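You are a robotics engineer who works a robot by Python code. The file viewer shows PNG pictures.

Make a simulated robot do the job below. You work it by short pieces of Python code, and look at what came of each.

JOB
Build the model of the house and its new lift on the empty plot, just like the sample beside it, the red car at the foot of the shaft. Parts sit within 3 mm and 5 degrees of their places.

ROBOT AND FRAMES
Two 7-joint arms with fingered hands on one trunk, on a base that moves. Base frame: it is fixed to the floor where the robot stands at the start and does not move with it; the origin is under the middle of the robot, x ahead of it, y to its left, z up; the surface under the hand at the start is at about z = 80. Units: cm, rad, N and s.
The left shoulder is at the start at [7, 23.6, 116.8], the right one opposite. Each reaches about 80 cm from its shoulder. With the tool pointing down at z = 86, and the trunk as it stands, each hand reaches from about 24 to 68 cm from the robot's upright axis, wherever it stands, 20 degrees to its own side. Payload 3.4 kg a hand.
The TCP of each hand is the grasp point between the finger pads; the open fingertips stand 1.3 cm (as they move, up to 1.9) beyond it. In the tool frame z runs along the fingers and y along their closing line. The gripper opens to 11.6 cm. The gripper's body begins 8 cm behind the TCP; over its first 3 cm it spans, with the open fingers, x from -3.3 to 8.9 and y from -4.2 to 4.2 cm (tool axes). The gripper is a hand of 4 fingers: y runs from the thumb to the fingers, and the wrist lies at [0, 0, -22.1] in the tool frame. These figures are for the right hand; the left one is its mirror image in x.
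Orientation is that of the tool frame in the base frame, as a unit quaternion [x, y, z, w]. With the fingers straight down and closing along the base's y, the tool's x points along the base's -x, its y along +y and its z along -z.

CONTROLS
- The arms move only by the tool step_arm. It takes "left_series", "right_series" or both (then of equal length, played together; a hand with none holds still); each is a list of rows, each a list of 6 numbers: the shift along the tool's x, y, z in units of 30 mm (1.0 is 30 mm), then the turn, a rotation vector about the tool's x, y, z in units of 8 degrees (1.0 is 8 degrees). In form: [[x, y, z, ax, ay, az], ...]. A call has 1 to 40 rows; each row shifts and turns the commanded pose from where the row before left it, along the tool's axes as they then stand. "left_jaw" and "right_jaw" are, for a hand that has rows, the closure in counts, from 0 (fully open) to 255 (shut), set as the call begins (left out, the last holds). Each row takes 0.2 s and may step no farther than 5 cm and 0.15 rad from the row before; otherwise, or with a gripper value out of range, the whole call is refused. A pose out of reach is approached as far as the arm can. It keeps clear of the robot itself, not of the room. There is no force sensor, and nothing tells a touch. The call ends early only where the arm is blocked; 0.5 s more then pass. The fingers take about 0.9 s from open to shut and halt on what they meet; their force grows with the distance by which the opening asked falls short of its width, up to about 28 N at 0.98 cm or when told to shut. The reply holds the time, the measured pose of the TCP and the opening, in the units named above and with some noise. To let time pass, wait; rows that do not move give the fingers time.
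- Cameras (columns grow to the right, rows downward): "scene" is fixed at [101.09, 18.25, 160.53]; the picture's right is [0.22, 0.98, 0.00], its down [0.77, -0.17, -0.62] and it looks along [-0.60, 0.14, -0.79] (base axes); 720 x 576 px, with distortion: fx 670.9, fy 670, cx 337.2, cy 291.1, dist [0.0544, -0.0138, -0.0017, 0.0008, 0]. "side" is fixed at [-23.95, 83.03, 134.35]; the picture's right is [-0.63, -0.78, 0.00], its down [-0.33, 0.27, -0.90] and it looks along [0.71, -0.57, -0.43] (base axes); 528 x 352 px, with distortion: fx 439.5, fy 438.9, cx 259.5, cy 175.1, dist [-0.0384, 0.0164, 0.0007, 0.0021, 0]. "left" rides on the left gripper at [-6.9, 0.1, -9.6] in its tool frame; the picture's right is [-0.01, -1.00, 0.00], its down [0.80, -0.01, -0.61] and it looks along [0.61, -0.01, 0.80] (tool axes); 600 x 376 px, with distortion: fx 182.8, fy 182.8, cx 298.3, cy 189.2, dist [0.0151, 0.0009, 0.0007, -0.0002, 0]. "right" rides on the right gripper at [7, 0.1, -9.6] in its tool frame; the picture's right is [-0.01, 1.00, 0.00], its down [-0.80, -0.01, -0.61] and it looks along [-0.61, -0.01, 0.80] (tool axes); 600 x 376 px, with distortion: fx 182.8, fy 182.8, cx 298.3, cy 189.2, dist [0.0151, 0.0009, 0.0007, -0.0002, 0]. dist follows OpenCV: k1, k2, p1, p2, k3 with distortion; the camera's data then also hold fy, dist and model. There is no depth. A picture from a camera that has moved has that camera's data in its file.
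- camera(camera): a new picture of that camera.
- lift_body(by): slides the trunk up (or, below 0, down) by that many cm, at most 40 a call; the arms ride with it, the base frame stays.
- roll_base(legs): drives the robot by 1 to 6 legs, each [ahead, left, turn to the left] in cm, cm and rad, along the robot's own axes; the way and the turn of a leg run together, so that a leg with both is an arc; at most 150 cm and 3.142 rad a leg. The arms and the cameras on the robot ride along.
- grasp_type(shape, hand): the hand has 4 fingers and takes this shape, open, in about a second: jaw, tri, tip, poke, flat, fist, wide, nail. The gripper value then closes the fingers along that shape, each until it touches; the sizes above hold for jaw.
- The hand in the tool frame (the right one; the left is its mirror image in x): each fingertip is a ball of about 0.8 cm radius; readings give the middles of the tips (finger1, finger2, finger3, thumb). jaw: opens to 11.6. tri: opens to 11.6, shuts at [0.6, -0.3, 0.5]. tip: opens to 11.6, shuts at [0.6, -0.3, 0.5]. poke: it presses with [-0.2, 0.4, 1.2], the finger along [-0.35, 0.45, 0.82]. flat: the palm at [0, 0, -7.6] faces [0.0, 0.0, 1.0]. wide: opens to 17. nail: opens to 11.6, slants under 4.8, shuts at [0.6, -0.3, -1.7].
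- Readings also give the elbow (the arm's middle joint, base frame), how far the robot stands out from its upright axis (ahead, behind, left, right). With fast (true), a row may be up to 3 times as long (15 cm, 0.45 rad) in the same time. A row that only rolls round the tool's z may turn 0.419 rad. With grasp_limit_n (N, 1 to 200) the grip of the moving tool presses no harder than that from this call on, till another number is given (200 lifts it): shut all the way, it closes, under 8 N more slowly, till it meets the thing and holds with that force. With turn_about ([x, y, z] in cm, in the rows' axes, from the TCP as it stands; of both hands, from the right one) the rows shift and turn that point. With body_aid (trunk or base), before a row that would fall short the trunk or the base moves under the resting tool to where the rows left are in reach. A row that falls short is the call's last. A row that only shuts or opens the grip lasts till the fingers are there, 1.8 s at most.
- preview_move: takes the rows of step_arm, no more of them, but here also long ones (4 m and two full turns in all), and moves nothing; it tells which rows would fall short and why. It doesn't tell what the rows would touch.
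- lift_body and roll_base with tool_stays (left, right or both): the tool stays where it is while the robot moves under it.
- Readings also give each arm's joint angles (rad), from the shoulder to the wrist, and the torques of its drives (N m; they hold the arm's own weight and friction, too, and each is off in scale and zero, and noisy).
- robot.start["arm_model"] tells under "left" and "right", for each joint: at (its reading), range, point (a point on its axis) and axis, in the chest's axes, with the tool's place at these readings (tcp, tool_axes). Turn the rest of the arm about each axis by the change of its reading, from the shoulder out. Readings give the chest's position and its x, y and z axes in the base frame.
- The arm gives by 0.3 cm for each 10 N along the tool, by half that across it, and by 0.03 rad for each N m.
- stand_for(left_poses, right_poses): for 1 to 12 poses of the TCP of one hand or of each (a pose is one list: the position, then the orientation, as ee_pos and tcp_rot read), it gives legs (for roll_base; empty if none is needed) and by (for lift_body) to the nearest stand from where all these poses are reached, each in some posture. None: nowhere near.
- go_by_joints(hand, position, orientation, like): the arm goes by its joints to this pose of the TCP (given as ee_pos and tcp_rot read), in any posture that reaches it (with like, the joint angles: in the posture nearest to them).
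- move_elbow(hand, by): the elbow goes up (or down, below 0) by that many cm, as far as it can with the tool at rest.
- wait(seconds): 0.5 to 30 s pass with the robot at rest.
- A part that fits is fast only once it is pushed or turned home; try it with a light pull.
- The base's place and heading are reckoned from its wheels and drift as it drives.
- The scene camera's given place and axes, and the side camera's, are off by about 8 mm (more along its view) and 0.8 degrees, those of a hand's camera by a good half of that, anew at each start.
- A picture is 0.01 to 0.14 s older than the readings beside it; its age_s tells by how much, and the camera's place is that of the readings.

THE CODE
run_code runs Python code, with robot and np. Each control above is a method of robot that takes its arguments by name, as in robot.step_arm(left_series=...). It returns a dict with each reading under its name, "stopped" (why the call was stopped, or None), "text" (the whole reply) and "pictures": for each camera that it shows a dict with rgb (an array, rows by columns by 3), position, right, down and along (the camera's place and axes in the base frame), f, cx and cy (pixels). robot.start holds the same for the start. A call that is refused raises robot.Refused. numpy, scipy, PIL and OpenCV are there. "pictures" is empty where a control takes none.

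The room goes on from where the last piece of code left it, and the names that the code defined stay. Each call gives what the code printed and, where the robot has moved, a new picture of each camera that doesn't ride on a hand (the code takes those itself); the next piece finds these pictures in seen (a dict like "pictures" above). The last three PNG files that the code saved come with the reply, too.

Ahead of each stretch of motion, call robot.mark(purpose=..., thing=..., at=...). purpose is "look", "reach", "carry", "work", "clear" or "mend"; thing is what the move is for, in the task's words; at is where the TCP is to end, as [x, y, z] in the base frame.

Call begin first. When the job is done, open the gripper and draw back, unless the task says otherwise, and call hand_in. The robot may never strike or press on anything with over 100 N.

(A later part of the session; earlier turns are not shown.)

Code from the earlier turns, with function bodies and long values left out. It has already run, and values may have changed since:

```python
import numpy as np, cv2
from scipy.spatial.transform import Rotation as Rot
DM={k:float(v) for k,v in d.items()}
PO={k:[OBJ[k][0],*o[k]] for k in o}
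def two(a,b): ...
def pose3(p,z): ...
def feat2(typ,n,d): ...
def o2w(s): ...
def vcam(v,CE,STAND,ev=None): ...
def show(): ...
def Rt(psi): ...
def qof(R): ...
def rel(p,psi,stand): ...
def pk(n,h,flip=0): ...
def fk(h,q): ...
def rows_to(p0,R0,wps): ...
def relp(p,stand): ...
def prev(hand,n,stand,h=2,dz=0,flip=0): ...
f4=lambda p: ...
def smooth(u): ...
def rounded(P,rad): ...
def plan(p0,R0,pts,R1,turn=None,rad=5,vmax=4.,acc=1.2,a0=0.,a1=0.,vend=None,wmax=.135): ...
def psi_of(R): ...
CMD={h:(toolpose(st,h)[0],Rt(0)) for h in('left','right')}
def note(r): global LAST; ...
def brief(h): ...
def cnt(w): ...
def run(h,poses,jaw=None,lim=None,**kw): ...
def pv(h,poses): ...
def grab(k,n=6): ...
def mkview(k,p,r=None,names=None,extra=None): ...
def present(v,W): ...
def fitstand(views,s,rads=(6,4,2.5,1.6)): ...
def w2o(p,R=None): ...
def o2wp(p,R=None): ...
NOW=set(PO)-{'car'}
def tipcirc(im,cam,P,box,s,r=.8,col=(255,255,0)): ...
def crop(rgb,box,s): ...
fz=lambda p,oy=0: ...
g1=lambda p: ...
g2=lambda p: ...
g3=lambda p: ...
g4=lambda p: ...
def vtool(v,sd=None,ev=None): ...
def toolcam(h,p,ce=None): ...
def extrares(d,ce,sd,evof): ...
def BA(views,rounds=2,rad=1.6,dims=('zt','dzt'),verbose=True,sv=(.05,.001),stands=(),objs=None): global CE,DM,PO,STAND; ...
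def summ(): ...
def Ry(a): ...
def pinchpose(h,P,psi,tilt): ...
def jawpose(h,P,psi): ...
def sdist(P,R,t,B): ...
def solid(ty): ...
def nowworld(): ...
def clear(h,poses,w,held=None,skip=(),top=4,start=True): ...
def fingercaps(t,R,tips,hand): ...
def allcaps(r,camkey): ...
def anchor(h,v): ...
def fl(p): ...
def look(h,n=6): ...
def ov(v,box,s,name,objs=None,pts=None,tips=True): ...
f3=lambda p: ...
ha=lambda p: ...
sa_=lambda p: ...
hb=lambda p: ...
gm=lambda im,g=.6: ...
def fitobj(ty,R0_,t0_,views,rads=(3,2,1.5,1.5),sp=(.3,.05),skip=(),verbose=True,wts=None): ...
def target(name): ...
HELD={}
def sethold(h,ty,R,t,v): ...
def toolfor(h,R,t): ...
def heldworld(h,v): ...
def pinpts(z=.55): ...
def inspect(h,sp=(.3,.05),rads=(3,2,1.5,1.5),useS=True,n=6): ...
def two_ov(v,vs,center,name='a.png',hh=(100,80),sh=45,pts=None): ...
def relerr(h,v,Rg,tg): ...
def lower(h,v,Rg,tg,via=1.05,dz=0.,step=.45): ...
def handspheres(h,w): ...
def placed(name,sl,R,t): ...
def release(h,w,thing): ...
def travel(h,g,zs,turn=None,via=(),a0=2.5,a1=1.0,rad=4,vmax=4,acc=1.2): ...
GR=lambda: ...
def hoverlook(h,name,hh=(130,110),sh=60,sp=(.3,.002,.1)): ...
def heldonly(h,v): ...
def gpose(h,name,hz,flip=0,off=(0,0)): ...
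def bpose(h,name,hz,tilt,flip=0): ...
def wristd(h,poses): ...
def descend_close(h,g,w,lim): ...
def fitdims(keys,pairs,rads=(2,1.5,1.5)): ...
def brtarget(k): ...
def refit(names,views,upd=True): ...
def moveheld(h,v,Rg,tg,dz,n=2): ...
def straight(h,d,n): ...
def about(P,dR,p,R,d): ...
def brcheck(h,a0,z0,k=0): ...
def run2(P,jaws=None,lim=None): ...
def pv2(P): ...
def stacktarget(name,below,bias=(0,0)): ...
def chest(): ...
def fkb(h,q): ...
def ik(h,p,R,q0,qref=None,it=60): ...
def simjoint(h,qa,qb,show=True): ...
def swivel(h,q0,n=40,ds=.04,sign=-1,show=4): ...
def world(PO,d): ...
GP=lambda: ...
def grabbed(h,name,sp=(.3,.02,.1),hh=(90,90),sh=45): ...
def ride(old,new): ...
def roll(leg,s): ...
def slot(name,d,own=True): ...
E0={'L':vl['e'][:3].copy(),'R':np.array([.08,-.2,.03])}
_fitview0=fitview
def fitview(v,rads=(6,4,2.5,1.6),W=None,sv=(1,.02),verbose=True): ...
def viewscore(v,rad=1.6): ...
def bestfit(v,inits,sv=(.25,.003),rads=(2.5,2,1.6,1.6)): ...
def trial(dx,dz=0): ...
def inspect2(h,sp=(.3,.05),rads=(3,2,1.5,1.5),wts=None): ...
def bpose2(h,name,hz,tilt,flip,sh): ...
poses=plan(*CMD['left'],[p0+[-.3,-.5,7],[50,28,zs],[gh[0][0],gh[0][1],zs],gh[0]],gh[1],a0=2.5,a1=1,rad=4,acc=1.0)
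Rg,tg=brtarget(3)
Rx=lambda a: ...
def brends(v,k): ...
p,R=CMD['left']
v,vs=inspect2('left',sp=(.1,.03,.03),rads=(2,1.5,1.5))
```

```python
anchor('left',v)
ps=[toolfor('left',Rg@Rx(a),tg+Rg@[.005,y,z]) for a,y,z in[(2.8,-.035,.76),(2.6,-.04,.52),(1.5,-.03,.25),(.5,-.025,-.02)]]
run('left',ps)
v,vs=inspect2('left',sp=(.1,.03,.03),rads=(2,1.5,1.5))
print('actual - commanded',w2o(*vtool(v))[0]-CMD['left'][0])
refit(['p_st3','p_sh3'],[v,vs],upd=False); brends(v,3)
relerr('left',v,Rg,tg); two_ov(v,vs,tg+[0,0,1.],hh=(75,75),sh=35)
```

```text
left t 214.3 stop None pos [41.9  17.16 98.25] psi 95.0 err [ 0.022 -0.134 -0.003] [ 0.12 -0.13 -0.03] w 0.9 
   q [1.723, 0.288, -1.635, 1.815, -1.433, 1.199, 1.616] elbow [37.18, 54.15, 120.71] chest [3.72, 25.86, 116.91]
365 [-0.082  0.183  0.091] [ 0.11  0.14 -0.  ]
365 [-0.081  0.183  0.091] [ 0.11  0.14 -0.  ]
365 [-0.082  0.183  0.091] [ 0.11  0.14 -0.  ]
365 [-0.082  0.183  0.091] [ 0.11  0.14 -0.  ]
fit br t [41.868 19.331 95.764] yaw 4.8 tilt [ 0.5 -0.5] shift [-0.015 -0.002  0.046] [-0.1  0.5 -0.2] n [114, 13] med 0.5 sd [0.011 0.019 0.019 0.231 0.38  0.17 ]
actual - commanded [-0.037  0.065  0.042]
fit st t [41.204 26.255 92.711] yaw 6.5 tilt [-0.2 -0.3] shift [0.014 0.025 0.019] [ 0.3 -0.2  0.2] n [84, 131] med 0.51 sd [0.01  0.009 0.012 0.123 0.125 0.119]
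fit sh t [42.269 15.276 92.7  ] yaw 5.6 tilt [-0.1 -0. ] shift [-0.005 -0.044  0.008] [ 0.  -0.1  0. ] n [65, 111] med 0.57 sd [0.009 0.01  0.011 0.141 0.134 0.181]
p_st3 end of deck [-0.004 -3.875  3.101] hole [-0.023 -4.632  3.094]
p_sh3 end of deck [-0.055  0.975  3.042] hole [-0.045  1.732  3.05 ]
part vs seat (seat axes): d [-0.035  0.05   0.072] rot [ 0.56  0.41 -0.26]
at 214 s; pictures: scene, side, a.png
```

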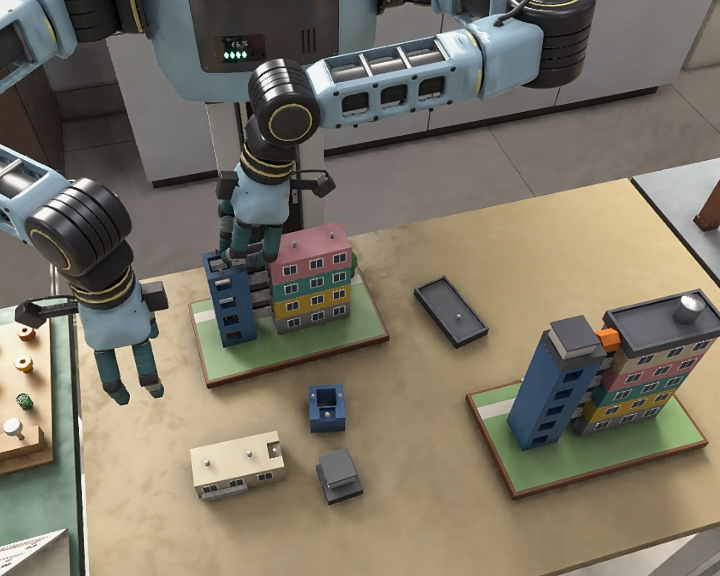

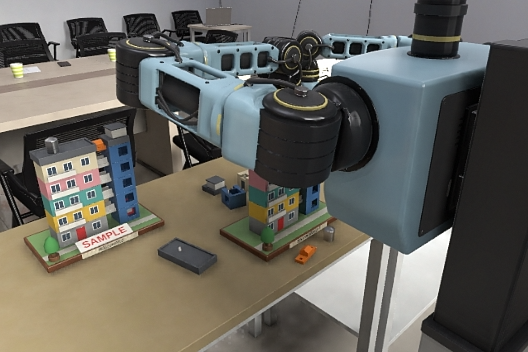

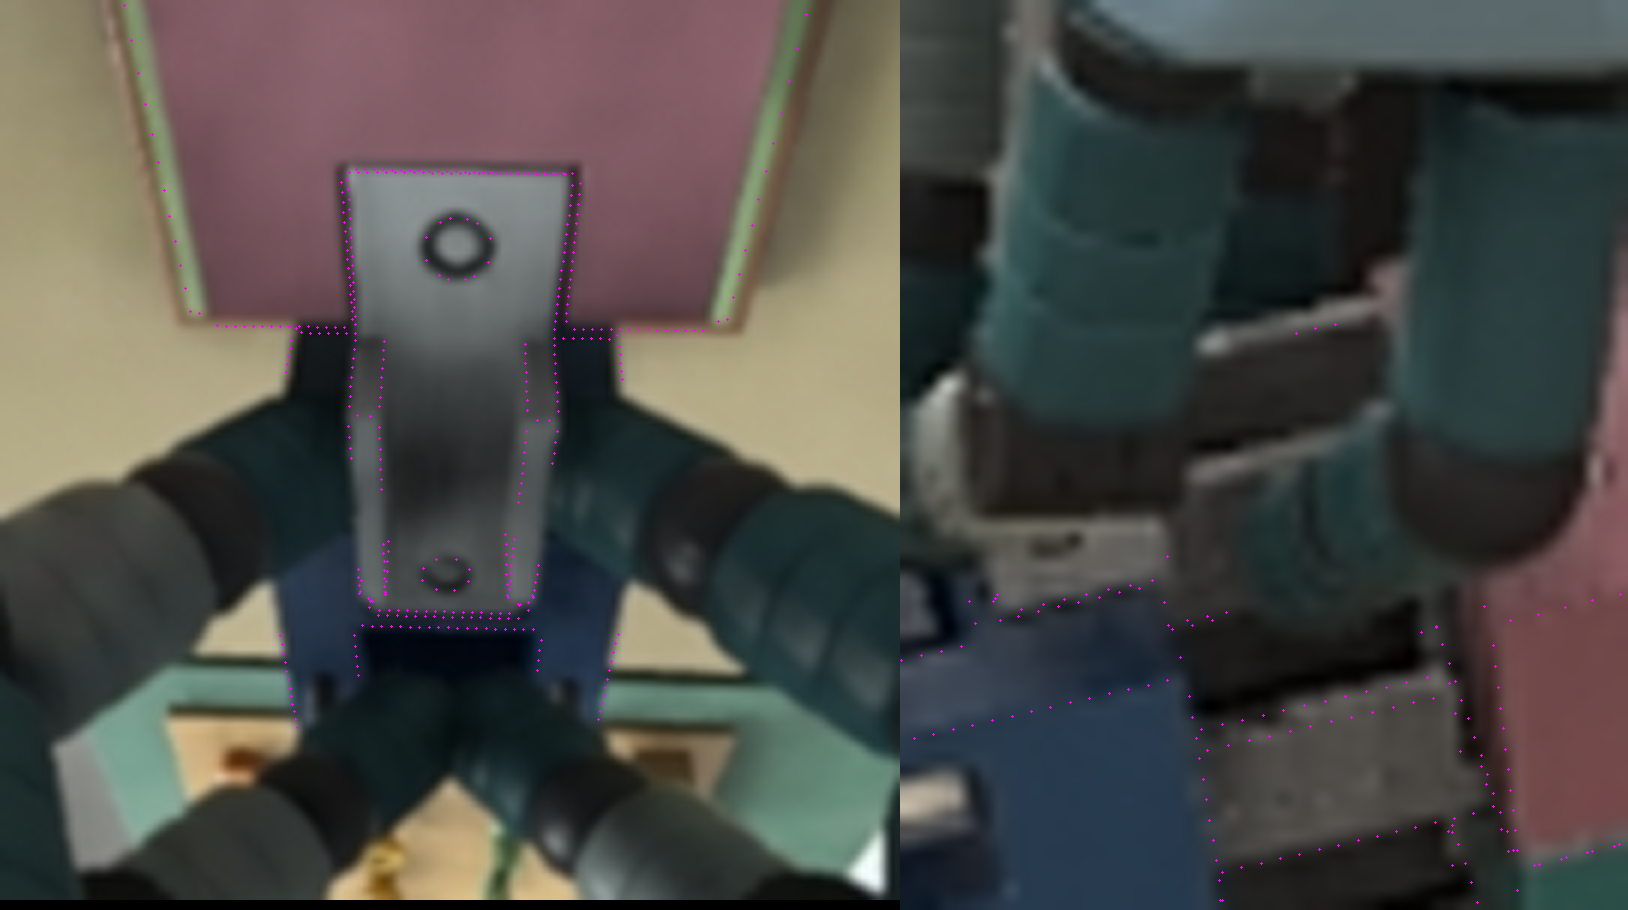

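```python
PO['p_st3'][1:4]=[41.195,26.248,np.radians(6.4)]; PO['p_sh3'][1:4]=[42.272,15.285,np.radians(5.6)]
PO['p_br3']=['br',41.878,19.29,np.radians(4.95),'br3']; NOW.add('p_br3'); anchor('left',v)
release('left',3.1,'white bridge')
gs=gpose('left','sc',3.05,0,(0,-.1)); ghs=(gs[0]+[0,0,5.5],gs[1]); p0=CMD['left'][0]
pl=plan(*CMD['left'],[p0+[0,0,3.8],[54,23.5,p0[2]+3.0],ghs[0]+[-.5,-.2,3],ghs[0]],ghs[1],a0=3.5,a1=1,rad=3.5)
wristd('left',pl+[gs]); clear('left',pl,3.1,top=4); clear('left',pl+[gs],6.6,top=8); pv('left',pl+plan(*ghs,[gs[0]],gs[1],acc=.9)); print(np.array([np.r_[p,psi_of(R)] for p,R in pl]).round(1))
```

```text
left t 215.4 stop None pos [42.03 17.23 98.17] psi 94.8 err [ 0.188 -0.129 -0.125] [-0.2  -0.07 -0.13] w 3.28 
   q [1.721, 0.29, -1.637, 1.815, -1.435, 1.197, 1.616] elbow [37.55, 54.39, 120.9] chest [3.74, 25.83, 116.91]
wrist distance 40.3 .. 54.0
clear [('p_br3', (0.39, 0)), ('p_sh3', (0.61, 0)), ('p_st3', (0.83, 0)), ('p_br2', (2.96, 0))] of 20
clear [('sc', (1.0, 20)), ('p_st3', (1.43, 0)), ('p_sh3', (1.68, 0)), ('table', (2.04, 20)), ('p_br3', (2.06, 3)), ('cream', (2.14, 20)), ('p_br2', (3.98, 0)), ('cap', (4.22, 20))] of 21
preview 25 rows: every row is in reach
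[[ 41.8  17.4  99.1  95. ]
 [ 42.2  17.5 100.8  95. ]
 [ 44.1  18.5 101.9  92.5]
 [ 45.5  19.2 101.9  86. ]
 [ 46.7  19.8 101.8  79.2]
 [ 48.   20.5 101.7  72.3]
 [ 49.2  21.1 101.6  65.5]
 [ 50.4  21.7 101.5  58.7]
 [ 51.6  22.3 101.4  51.8]
 [ 52.8  22.9 101.   44.9]
 [ 53.8  23.4 100.2  38. ]
 [ 54.5  23.7  99.1  31.1]
 [ 55.   24.   97.8  24.3]
 [ 55.4  24.1  96.5  17.4]
 [ 55.7  24.3  95.1  10.7]
 [ 56.1  24.5  93.8   4. ]
 [ 56.4  24.6  92.5  -2.6]
 [ 56.8  24.8  91.2  -7.3]
 [ 57.1  24.9  89.6  -8.8]
 [ 57.2  24.9  88.9  -8.8]]
at 215 s; pictures: scene, side
```

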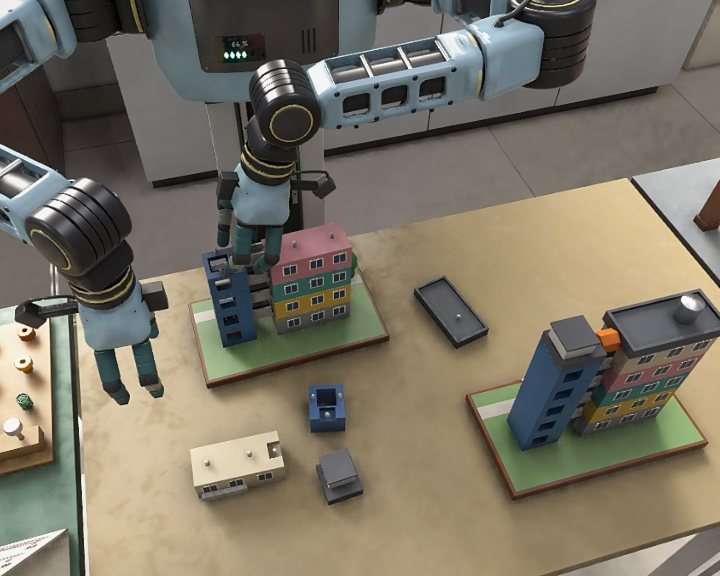

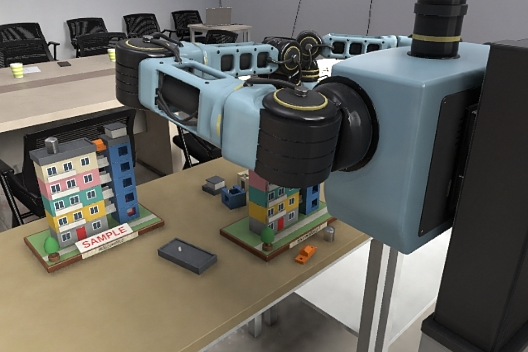

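```python
robot.mark(purpose='reach',thing='blue shaft piece',at=fl(gs[0]))
run('left',pl,jaw=cnt(6.6))
vl,vs,Rb,tb=hoverlook('left','sc',hh=(100,90),sh=45)
print(PO['sc']); VCAP=[vl]
refit(['p_st3','p_sh3','p_br3'],[vs],upd=False)
ov(vl,(0,0,600,376),3,'b.png')
```

```text
left t 219.9 stop None pos [57.37 24.62 88.76] psi -8.8 err [ 0.192 -0.308 -0.105] [-0.35 -0.09 -0.01] w 6.47 
   q [1.518, 0.07, -1.691, 1.038, -1.55, 1.429, -0.747] elbow [37.91, 48.48, 115.27] chest [3.79, 25.82, 116.91]
view L e [-0.067  0.073  0.046] [-0.13 -0.11 -0.05] med px 0.19 n 743
fit sh t [57.59  25.553 79.587] yaw -98.4 tilt [-0.2 -0. ] shift [ 0.003 -0.01  -0.045] [ 0.  -0.2  0. ] n [270, 96] med 0.33 sd [0.009 0.007 0.018 0.101 0.087 0.105]
['sh', np.float64(57.586913444722484), np.float64(25.563215932525235), np.float64(-1.7171690655662344)]
numpy/_core/fromnumeric.py:3860: RuntimeWarning: Mean of empty slice.
  return _methods._mean(a, axis=axis, dtype=dtype,
numpy/_core/_methods.py:144: RuntimeWarning: invalid value encountered in scalar divide
  ret = ret.dtype.type(ret / rcount)
fit st t [41.195 26.248 92.692] yaw 6.4 tilt [0. 0.] shift [0. 0. 0.] [0. 0. 0.] n [0] med nan sd [0.1   0.1   0.1   0.171 0.171 2.85 ]
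fit sh t [42.263 15.277 92.689] yaw 5.6 tilt [-0.1 -0.1] shift [-0.009 -0.008 -0.003] [ 0.1 -0.1  0. ] n [139] med 0.31 sd [0.064 0.011 0.07  0.141 0.142 0.222]
fit br t [41.891 19.299 95.687] yaw 4.5 tilt [0. 0.] shift [ 0.013  0.009 -0.005] [-0.   0.  -0.4] n [33] med 0.34 sd [0.068 0.016 0.076 0.169 0.171 0.895]
at 220 s; pictures: scene, side, a.png, b.png
```

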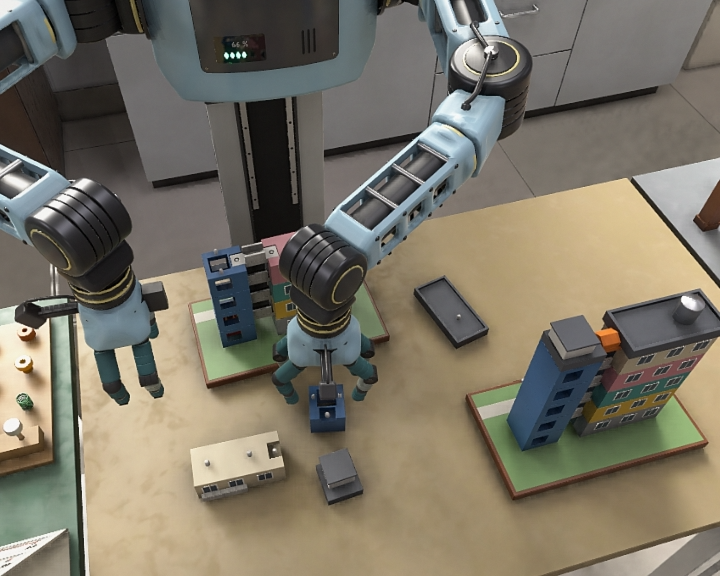

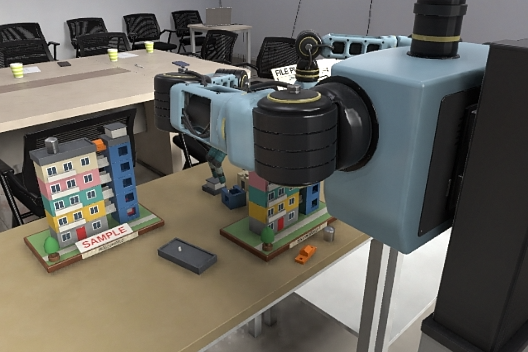

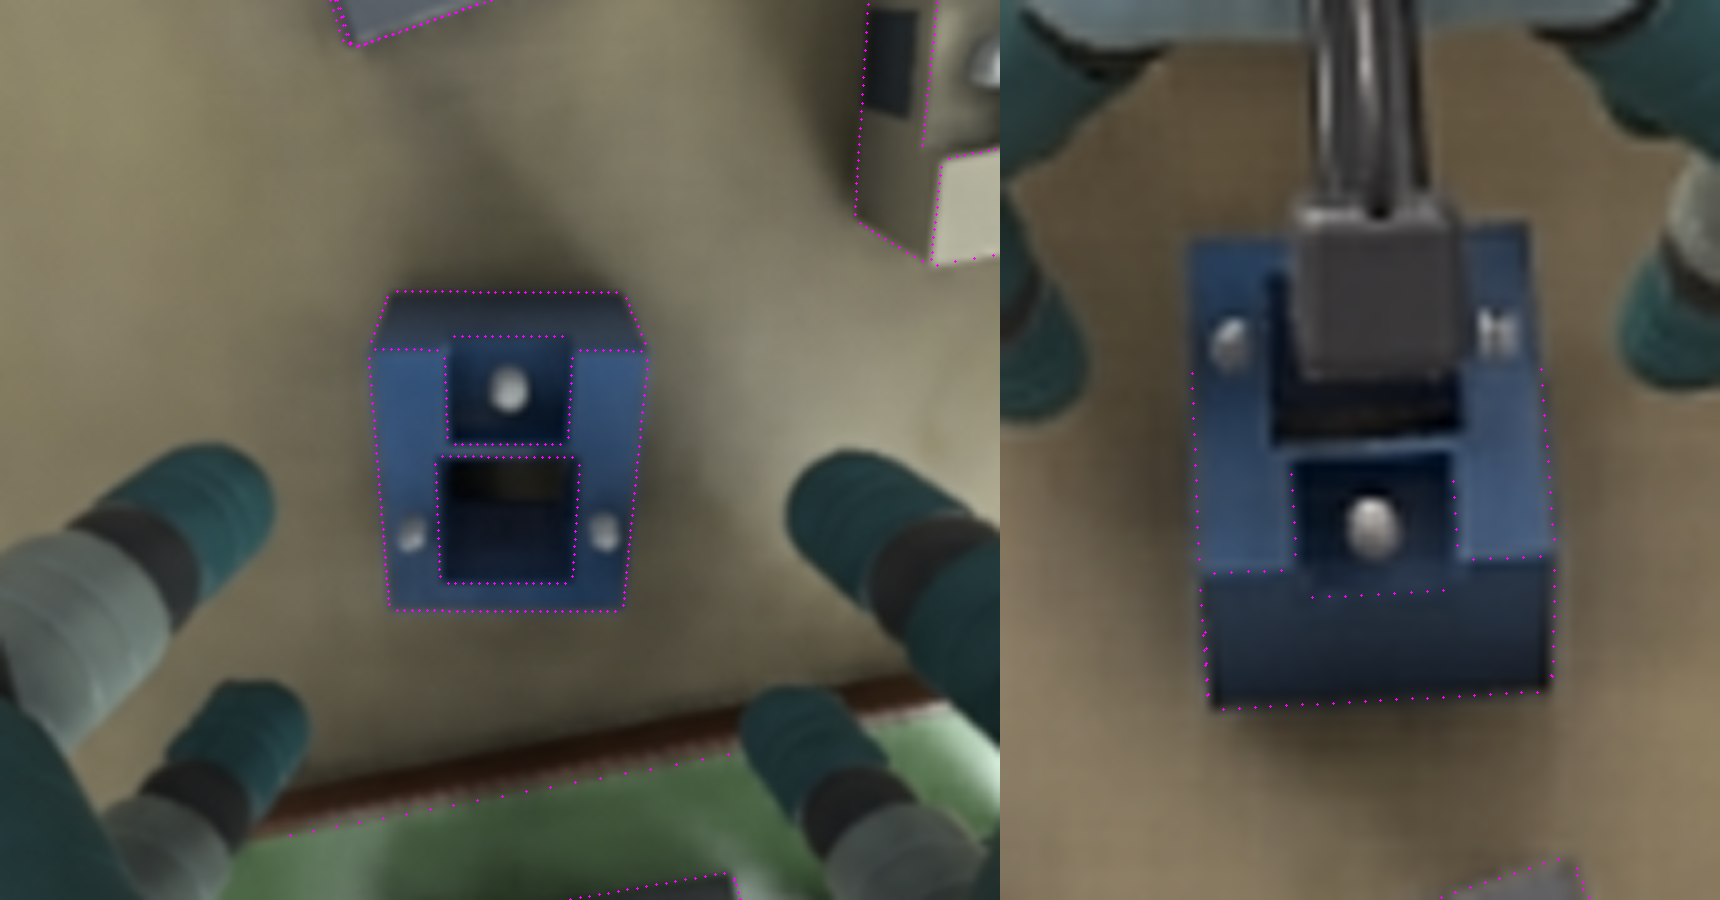

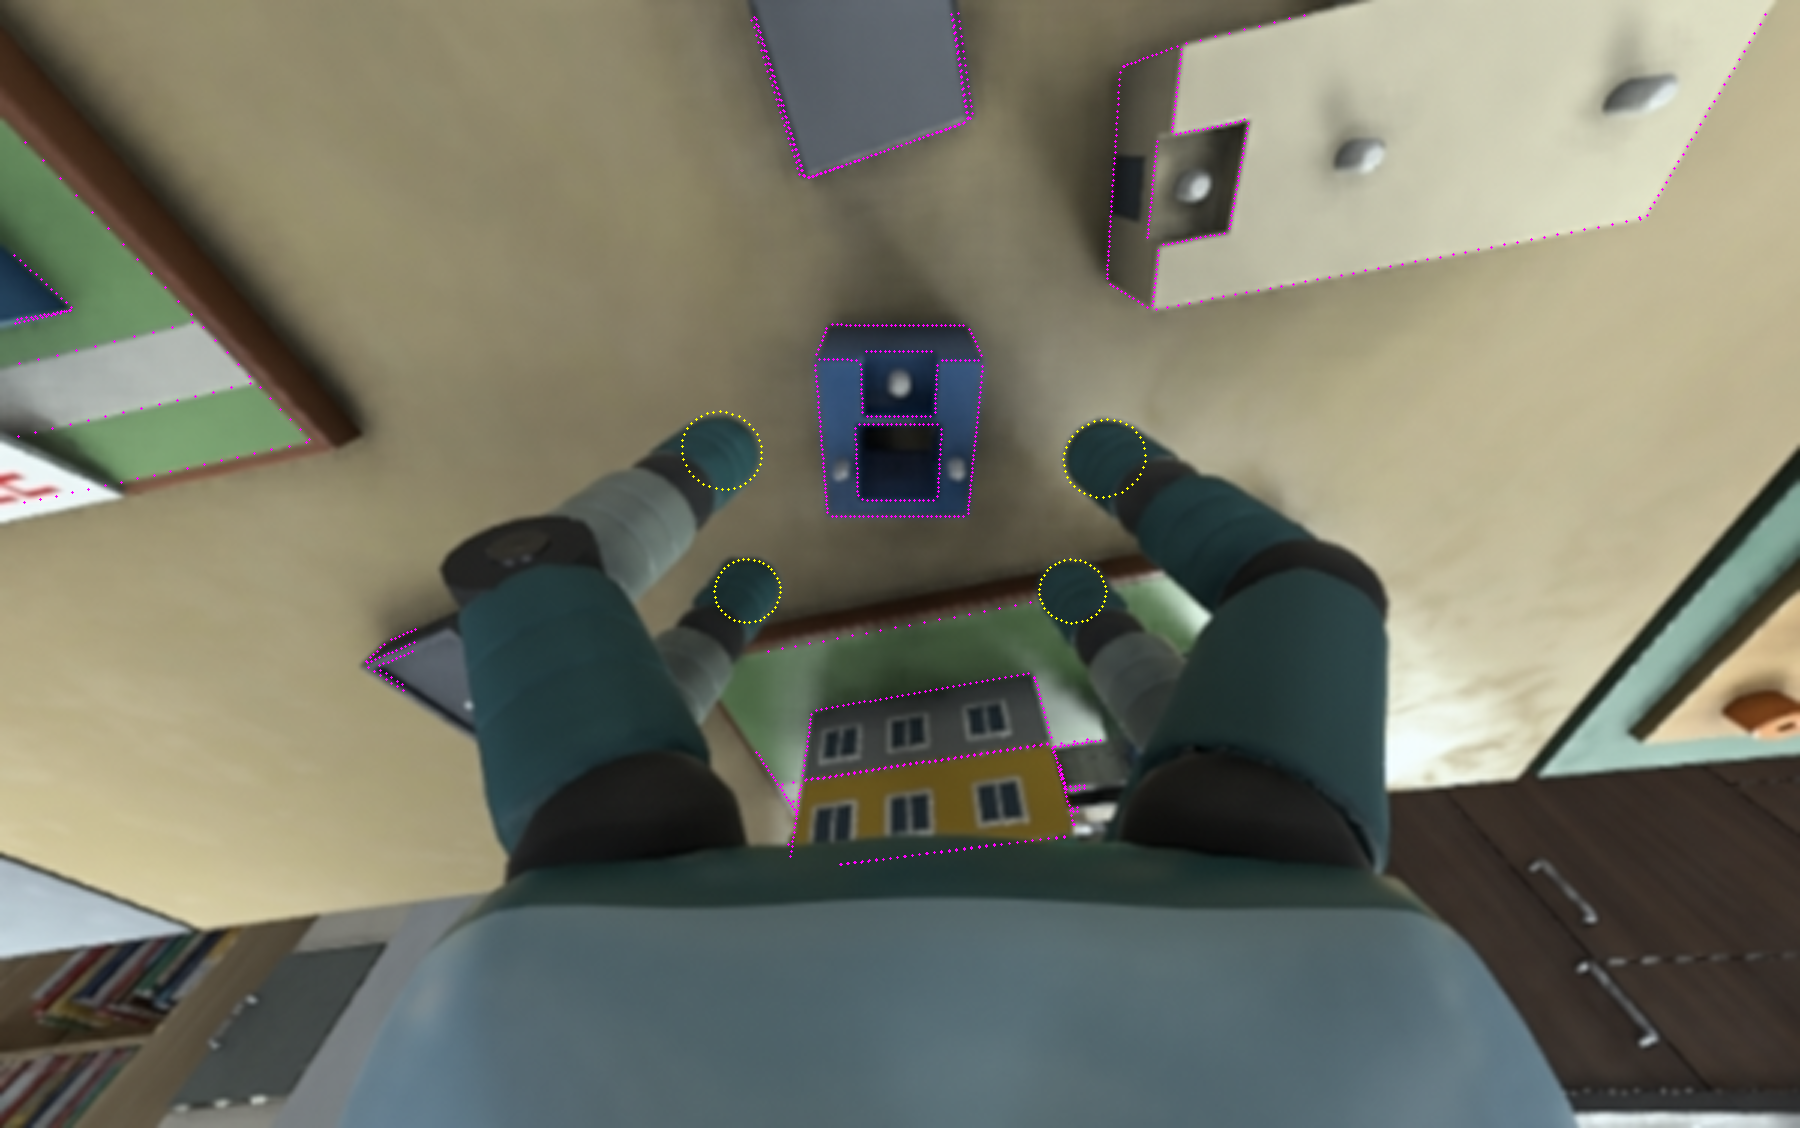

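```python
g=gpose('left','sc',3.05,0,(0,-.1))
descend_close('left',g,None,16)
v,vs=grabbed('left','sc',hh=(90,90),sh=45); VCAP.append(v)
print(HELD['left'][2],np.degrees(Rot.from_matrix(HELD['left'][1]).as_euler('xyz')).round(1))
PO['p_sh3'][1:4]=[42.27,15.28,np.radians(5.6)]; PO['p_br3'][1:4]=[41.885,19.295,np.radians(4.8)]
Rg,tg=stacktarget('sh4','p_sh3',bias=(0,0))
gh=toolfor('left',Rg,tg+[0,0,1.75]); p0=CMD['left'][0]; zs=gh[0][2]+1.2
print(gh[0],psi_of(gh[1]))
poses=plan(*CMD['left'],[p0+[0,0,6],[52,21.5,zs],[gh[0][0],gh[0][1],zs],gh[0]],gh[1],a0=4,a1=2,rad=4,acc=1.0)
wristd('left',poses); clear('left',poses,5,held=HELD['left'],start=False,top=10); pv('left',poses+[toolfor('left',Rg,tg)])
print(np.array([np.r_[p,psi_of(R)] for p,R in poses]).round(1))
```

```text
left t 221.3 stop None pos [57.35 24.94 83.38] psi -8.8 err [0.172 0.012 0.015] [ 0.23 -0.02 -0.01] w 6.47 
   q [1.428, 0.04, -1.74, 0.976, -1.597, 1.346, -0.764] elbow [37.53, 47.37, 112.54] chest [3.78, 25.82, 116.91]
left t 223.1 stop None pos [57.38 24.96 83.37] psi -8.7 err [0.202 0.032 0.005] [ 0.11 -0.01  0.1 ] w 4.06 
   q [1.428, 0.04, -1.74, 0.974, -1.597, 1.346, -0.766] elbow [37.53, 47.37, 112.54] chest [3.78, 25.82, 116.91]
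[[-1.95, 2.92, 0.52], [1.93, 2.91, 0.54], [1.89, -2.8, 0.52], [-1.91, -2.67, 0.38]]
view L e [-0.179  0.056  0.006] [-0.08 -0.1   0.1 ] med px 0.19 n 417
fit sh t [57.539 25.612 79.575] yaw -98.0 tilt [-0.2 -0.3] shift [-0.048  0.049 -0.057] [ 0.3 -0.2  0.4] n [300, 31] med 0.27 sd [0.007 0.01  0.01  0.167 0.091 0.121]
[-0.096  0.02   3.738] [-180.    -0.2  -90.3]
below is off by [-0.019  0.049] yaw -0.20
[ 41.919  14.624 102.   ] 95.0785463662293
wrist distance 47.4 .. 53.7
clear [('p_br3/part', (0.66, 19)), ('p_sh3/part', (0.94, 19)), ('table/part', (1.42, 0)), ('p_st3/part', (2.98, 15)), ('cream', (3.07, 0)), ('p_sh3', (3.39, 19)), ('table', (3.43, 0)), ('p_br3', (3.63, 19)), ('cap/part', (4.02, 0)), ('cap', (4.19, 0))] of 21
preview 22 rows: every row is in reach
[[ 57.1  25.   84.   -8.7]
 [ 57.1  24.9  85.6  -8.7]
 [ 57.   24.8  88.1  -8.1]
 [ 56.6  24.6  90.1  -2.8]
 [ 56.2  24.3  91.6   4. ]
 [ 55.7  24.   93.1  10.8]
 [ 55.2  23.7  94.5  17.7]
 [ 54.7  23.3  95.9  24.5]
 [ 54.1  22.9  97.4  31.3]
 [ 53.6  22.6  98.8  38.1]
 [ 53.1  22.2 100.2  44.9]
 [ 52.3  21.7 101.5  51.8]
 [ 51.3  21.  102.5  58.6]
 [ 50.   20.2 103.   65.4]
 [ 48.8  19.3 103.2  72.2]
 [ 47.5  18.4 103.2  79.1]
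 [ 46.2  17.5 103.2  85.9]
 [ 44.9  16.6 103.2  91.9]
 [ 43.3  15.6 103.1  95. ]
 [ 42.1  14.7 102.6  95.1]
 [ 41.9  14.6 102.   95.1]]
at 223 s; pictures: scene, side, b.png
```

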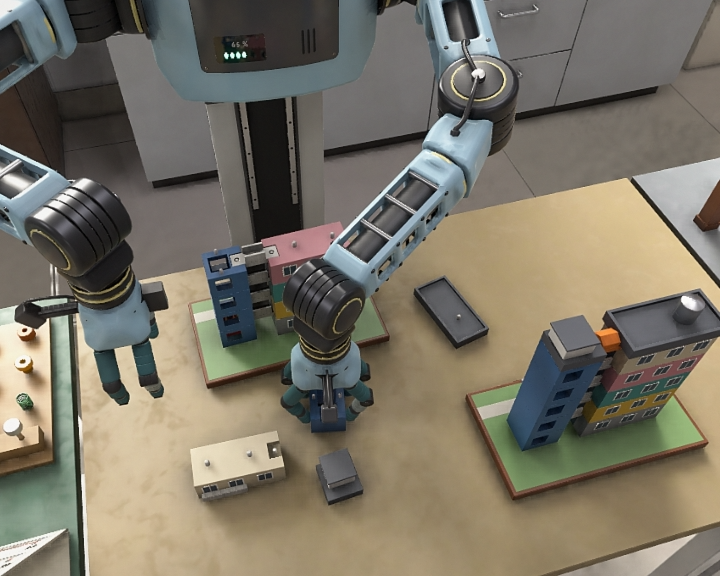

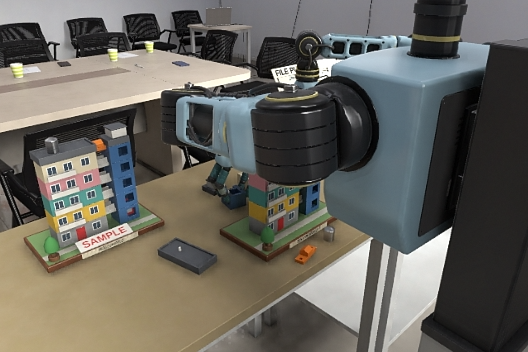

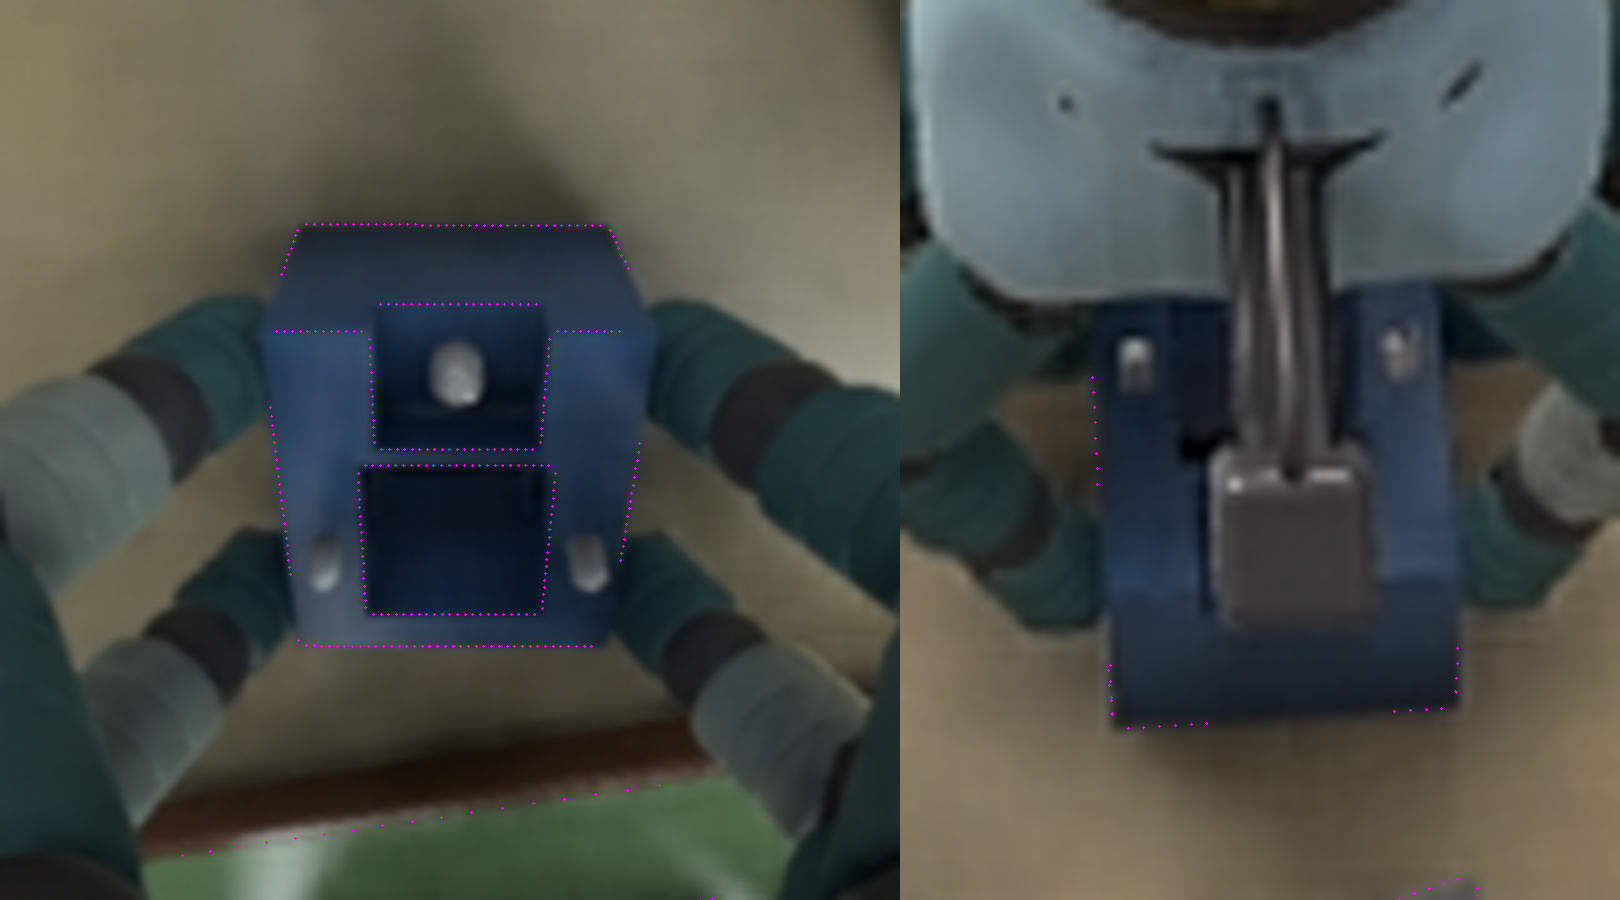

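```python
HELD['left']=('sh',HELD['left'][1],HELD['left'][2]+[-.035,0,-.05])
def inspect3(h):
    v=look(h,6); e0=E0[v['k']].copy(); v['e']=np.r_[e0,0,0,0]+1e-6; v['extra']={'held':heldworld(h,v)}
    _fitview0(v,rads=(4,3,2),sv=(.25,.003),verbose=False); e1=v['e'][:3].copy(); v['extra']={'held':heldworld(h,v)}
    bestfit(v,[e1,e1+[0,.13,0],e1-[0,.13,0],e0]); v['extra']={'held':heldworld(h,v)}
    vs=mkview('S',grab('S',6),names=set(NOW),extra=v['extra']); print('actual - commanded',w2o(*vtool(v))[0]-CMD[h][0]); return v,vs
robot.mark(purpose='carry',thing='blue shaft piece',at=fl(toolfor('left',Rg,tg)[0]))
run('left',poses)
v,vs=inspect3('left')
fitobj(*v['extra']['held'],[v,vs],sp=(.05,.004),rads=(1.5,1.2))
refit(['p_st3','p_sh3'],[v,vs],upd=False)
relerr('left',v,Rg,tg); two_ov(v,vs,tg+[0,0,2.],hh=(100,100),sh=45)
```

```text
left t 227.8 stop None pos [ 41.99  14.56 102.2 ] psi 95.1 err [ 0.071 -0.064  0.2  ] [0.25 0.13 0.03] w 4.06 
   q [1.824, -0.063, -1.597, 1.429, -1.319, 1.569, 1.588] elbow [36.59, 44.43, 123.68] chest [3.48, 25.86, 116.9]
367 [-0.099  0.053  0.064] [ 0.01 -0.01 -0.05]
368 [-0.098  0.067  0.067] [-0.   -0.01 -0.05]
372 [-0.1    0.026  0.061] [ 0.05 -0.02 -0.03]
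369 [-0.099  0.061  0.065] [ 0.   -0.01 -0.05]
actual - commanded [ 0.046 -0.009  0.054]
fit sh t [42.337 15.264 98.369] yaw 6.0 tilt [-0.4  0.1] shift [ 0.006 -0.03   0.003] [-0.3 -0.4  0.1] n [280, 51] med 0.55 sd [0.008 0.006 0.008 0.092 0.135 0.094]
fit st t [41.103 26.259 92.627] yaw 6.4 tilt [-0.2  0.1] shift [-0.092  0.011 -0.065] [-0.1 -0.2  0. ] n [66, 150] med 0.47 sd [0.012 0.009 0.012 0.124 0.129 0.11 ]
fit sh t [42.184 15.286 92.695] yaw 4.8 tilt [0. 0.] shift [-0.086  0.006  0.003] [-0.   0.  -0.8] n [87, 86] med 0.58 sd [0.012 0.01  0.014 0.142 0.149 0.189]
part vs seat (seat axes): d [0.043 0.038 1.854] rot [0.25 0.04 0.07]
at 228 s; pictures: scene, side, a.png
```

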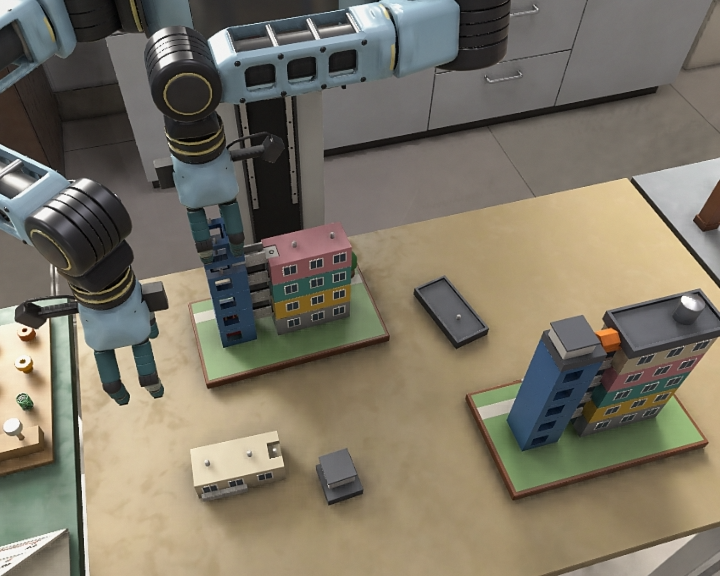

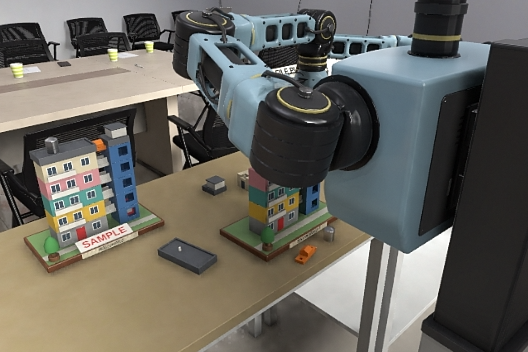

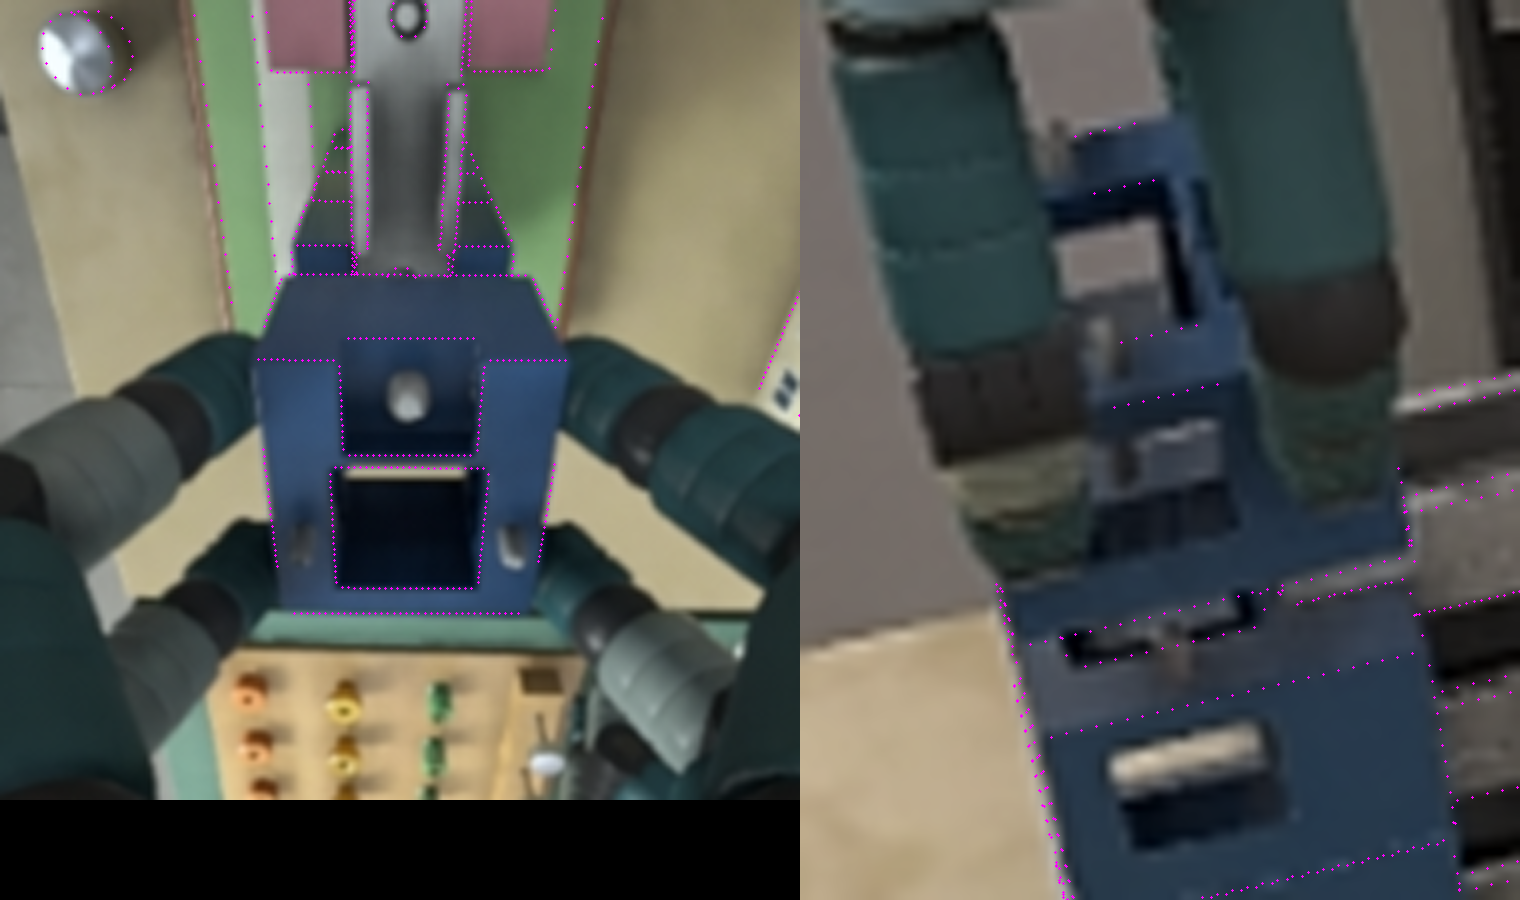

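```python
e0=v['e'][:3].copy()
bestfit(v,[e0,e0+[.1,0,0],e0+[.2,0,0],e0+[-.1,0,0],e0+[.1,-.1,.1],e0+[.1,.1,.1],e0+[.15,0,-.1]],sv=(.25,.005))
v['extra']={'held':heldworld('left',v)}; vs['extra']=v['extra']
fitobj(*v['extra']['held'],[v,vs],sp=(.05,.004),rads=(1.5,1.2))
refit(['p_st3','p_sh3'],[v,vs],upd=False)
relerr('left',v,Rg,tg); two_ov(v,vs,tg+[0,0,0.],hh=(110,110),sh=45)
```

```text
370 [-0.1    0.033  0.063] [ 0.04 -0.02 -0.04]
372 [-0.1    0.031  0.062] [ 0.04 -0.02 -0.04]
373 [-0.1    0.024  0.061] [ 0.05 -0.02 -0.03]
369 [-0.1    0.056  0.064] [ 0.01 -0.02 -0.05]
372 [-0.1    0.021  0.061] [ 0.06 -0.02 -0.03]
369 [-0.1    0.063  0.066] [ 0.   -0.01 -0.05]
372 [-0.1    0.031  0.062] [ 0.04 -0.02 -0.04]
fit sh t [42.337 15.264 98.369] yaw 6.0 tilt [-0.4  0.1] shift [ 0.006 -0.03   0.003] [-0.3 -0.4  0.1] n [280, 51] med 0.55 sd [0.008 0.006 0.008 0.092 0.135 0.094]
fit st t [41.103 26.258 92.628] yaw 6.4 tilt [-0.2  0.1] shift [-0.092  0.01  -0.064] [-0.1 -0.2  0. ] n [66, 151] med 0.46 sd [0.012 0.009 0.012 0.124 0.129 0.11 ]
fit sh t [42.184 15.286 92.694] yaw 4.8 tilt [0. 0.] shift [-0.086  0.006  0.002] [-0.   0.  -0.8] n [87, 86] med 0.52 sd [0.012 0.01  0.014 0.142 0.149 0.189]
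part vs seat (seat axes): d [0.043 0.038 1.854] rot [0.26 0.03 0.07]
at 228 s; pictures: a.png
```

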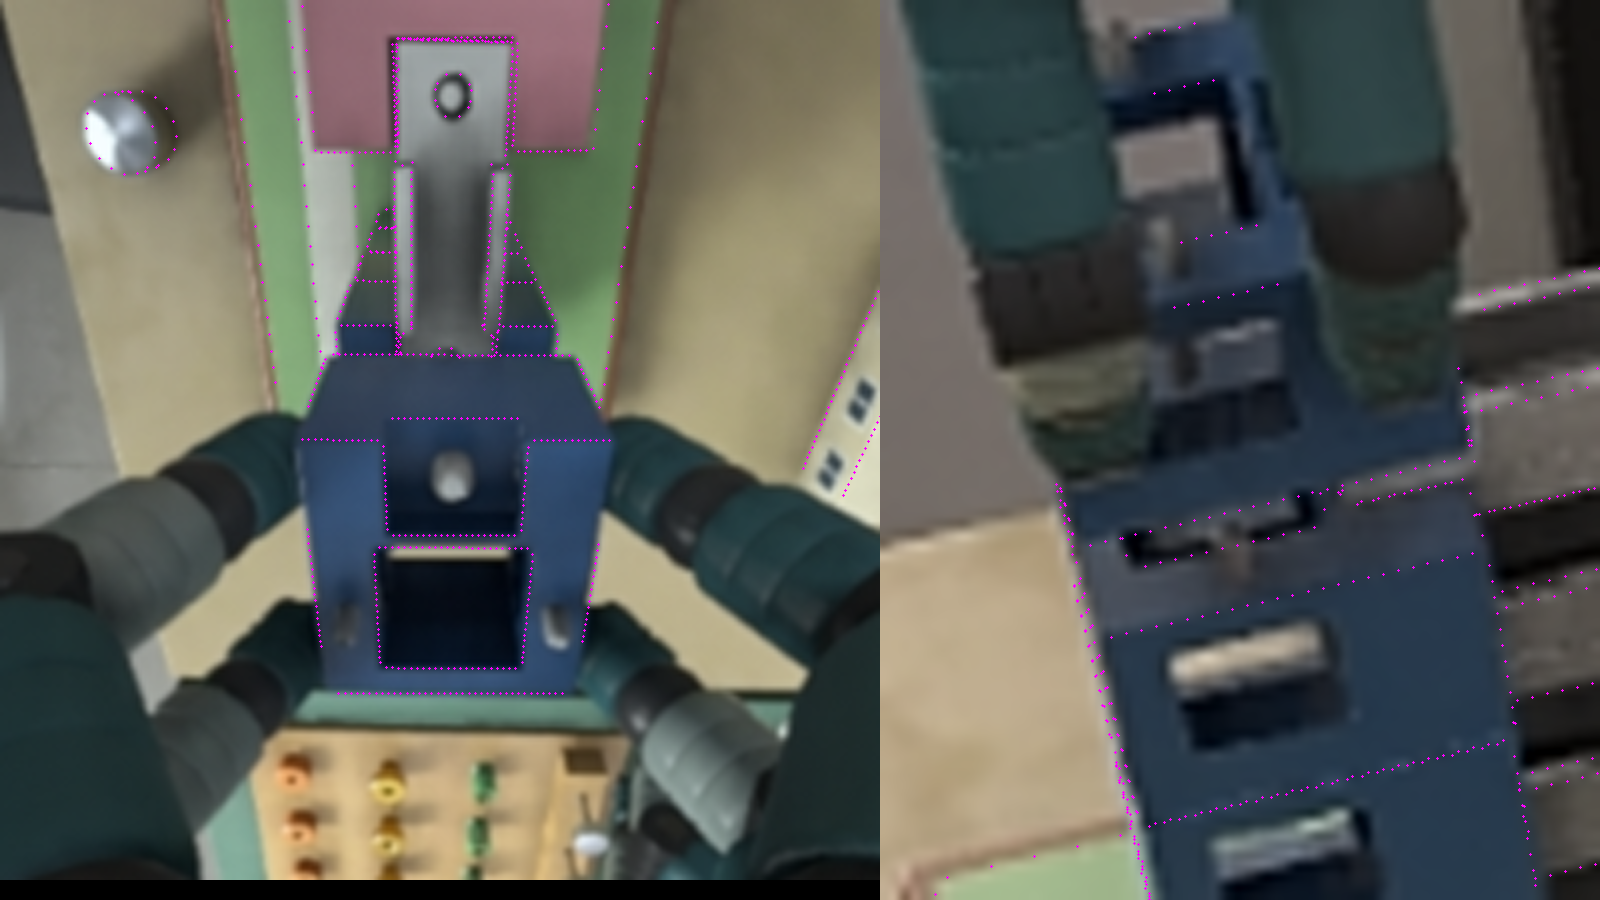

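```python
moveheld('left',v,Rg,tg+Rg@[-.04,-.01,0],1.12,n=2)
v,vs=inspect3('left')
fitobj(*v['extra']['held'],[v,vs],sp=(.05,.004),rads=(1.5,1.2))
refit(['p_st3','p_sh3'],[v,vs],upd=False); refit(['p_st3','p_sh3','p_sh2'],[vs],upd=False)
relerr('left',v,Rg,tg); two_ov(v,vs,tg+[0,2,0.],hh=(55,55),sh=45)
```

```text
left t 228.7 stop None pos [ 42.02  14.64 101.3 ] psi 95.1 err [ 0.137  0.065 -0.02 ] [0.32 0.22 0.03] w 4.06 
   q [1.815, -0.061, -1.607, 1.438, -1.328, 1.557, 1.592] elbow [36.74, 44.65, 123.36] chest [3.47, 25.84, 116.9]
375 [-0.182  0.057 -0.06 ] [-0.1  -0.12 -0.07]
376 [-0.182  0.072 -0.059] [-0.12 -0.12 -0.08]
373 [-0.182  0.053 -0.061] [-0.1  -0.12 -0.06]
375 [-0.182  0.057 -0.06 ] [-0.1  -0.12 -0.07]
actual - commanded [-0.006  0.091  0.023]
fit sh t [42.241 15.315 97.65 ] yaw 6.0 tilt [-0.2 -0. ] shift [ 0.002 -0.024 -0.006] [-0.2 -0.3  0.2] n [283, 51] med 0.3 sd [0.008 0.007 0.008 0.089 0.134 0.097]
fit st t [41.123 26.28  92.647] yaw 6.0 tilt [-0.2 -0.1] shift [-0.072  0.032 -0.045] [ 0.1 -0.2 -0.4] n [69, 167] med 0.37 sd [0.011 0.009 0.011 0.121 0.126 0.103]
fit sh t [42.304 15.222 92.841] yaw 7.0 tilt [0.2 0.1] shift [ 0.034 -0.058  0.149] [-0.1  0.2  1.4] n [69, 79] med 0.54 sd [0.012 0.01  0.013 0.15  0.147 0.262]
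fit st t [41.209 26.213 92.741] yaw 6.3 tilt [-0.2  0.1] shift [ 0.014 -0.035  0.049] [-0.1 -0.2 -0.1] n [172] med 0.37 sd [0.052 0.016 0.058 0.149 0.126 0.164]
fit sh t [42.254 15.294 92.735] yaw 5.3 tilt [0.1 0. ] shift [-0.016  0.014  0.043] [-0.   0.1 -0.3] n [90] med 0.55 sd [0.065 0.017 0.073 0.158 0.155 0.369]
fit sh t [42.366 15.312 88.824] yaw 5.5 tilt [ 0. -0.] shift [ 0.071  0.106 -0.048] [0. 0. 0.] n [39] med 0.19 sd [0.065 0.013 0.082 0.158 0.171 0.31 ]
part vs seat (seat axes): d [-0.043  0.092  1.144] rot [0.17 0.09 0.  ]
at 229 s; pictures: scene, side, a.png
```

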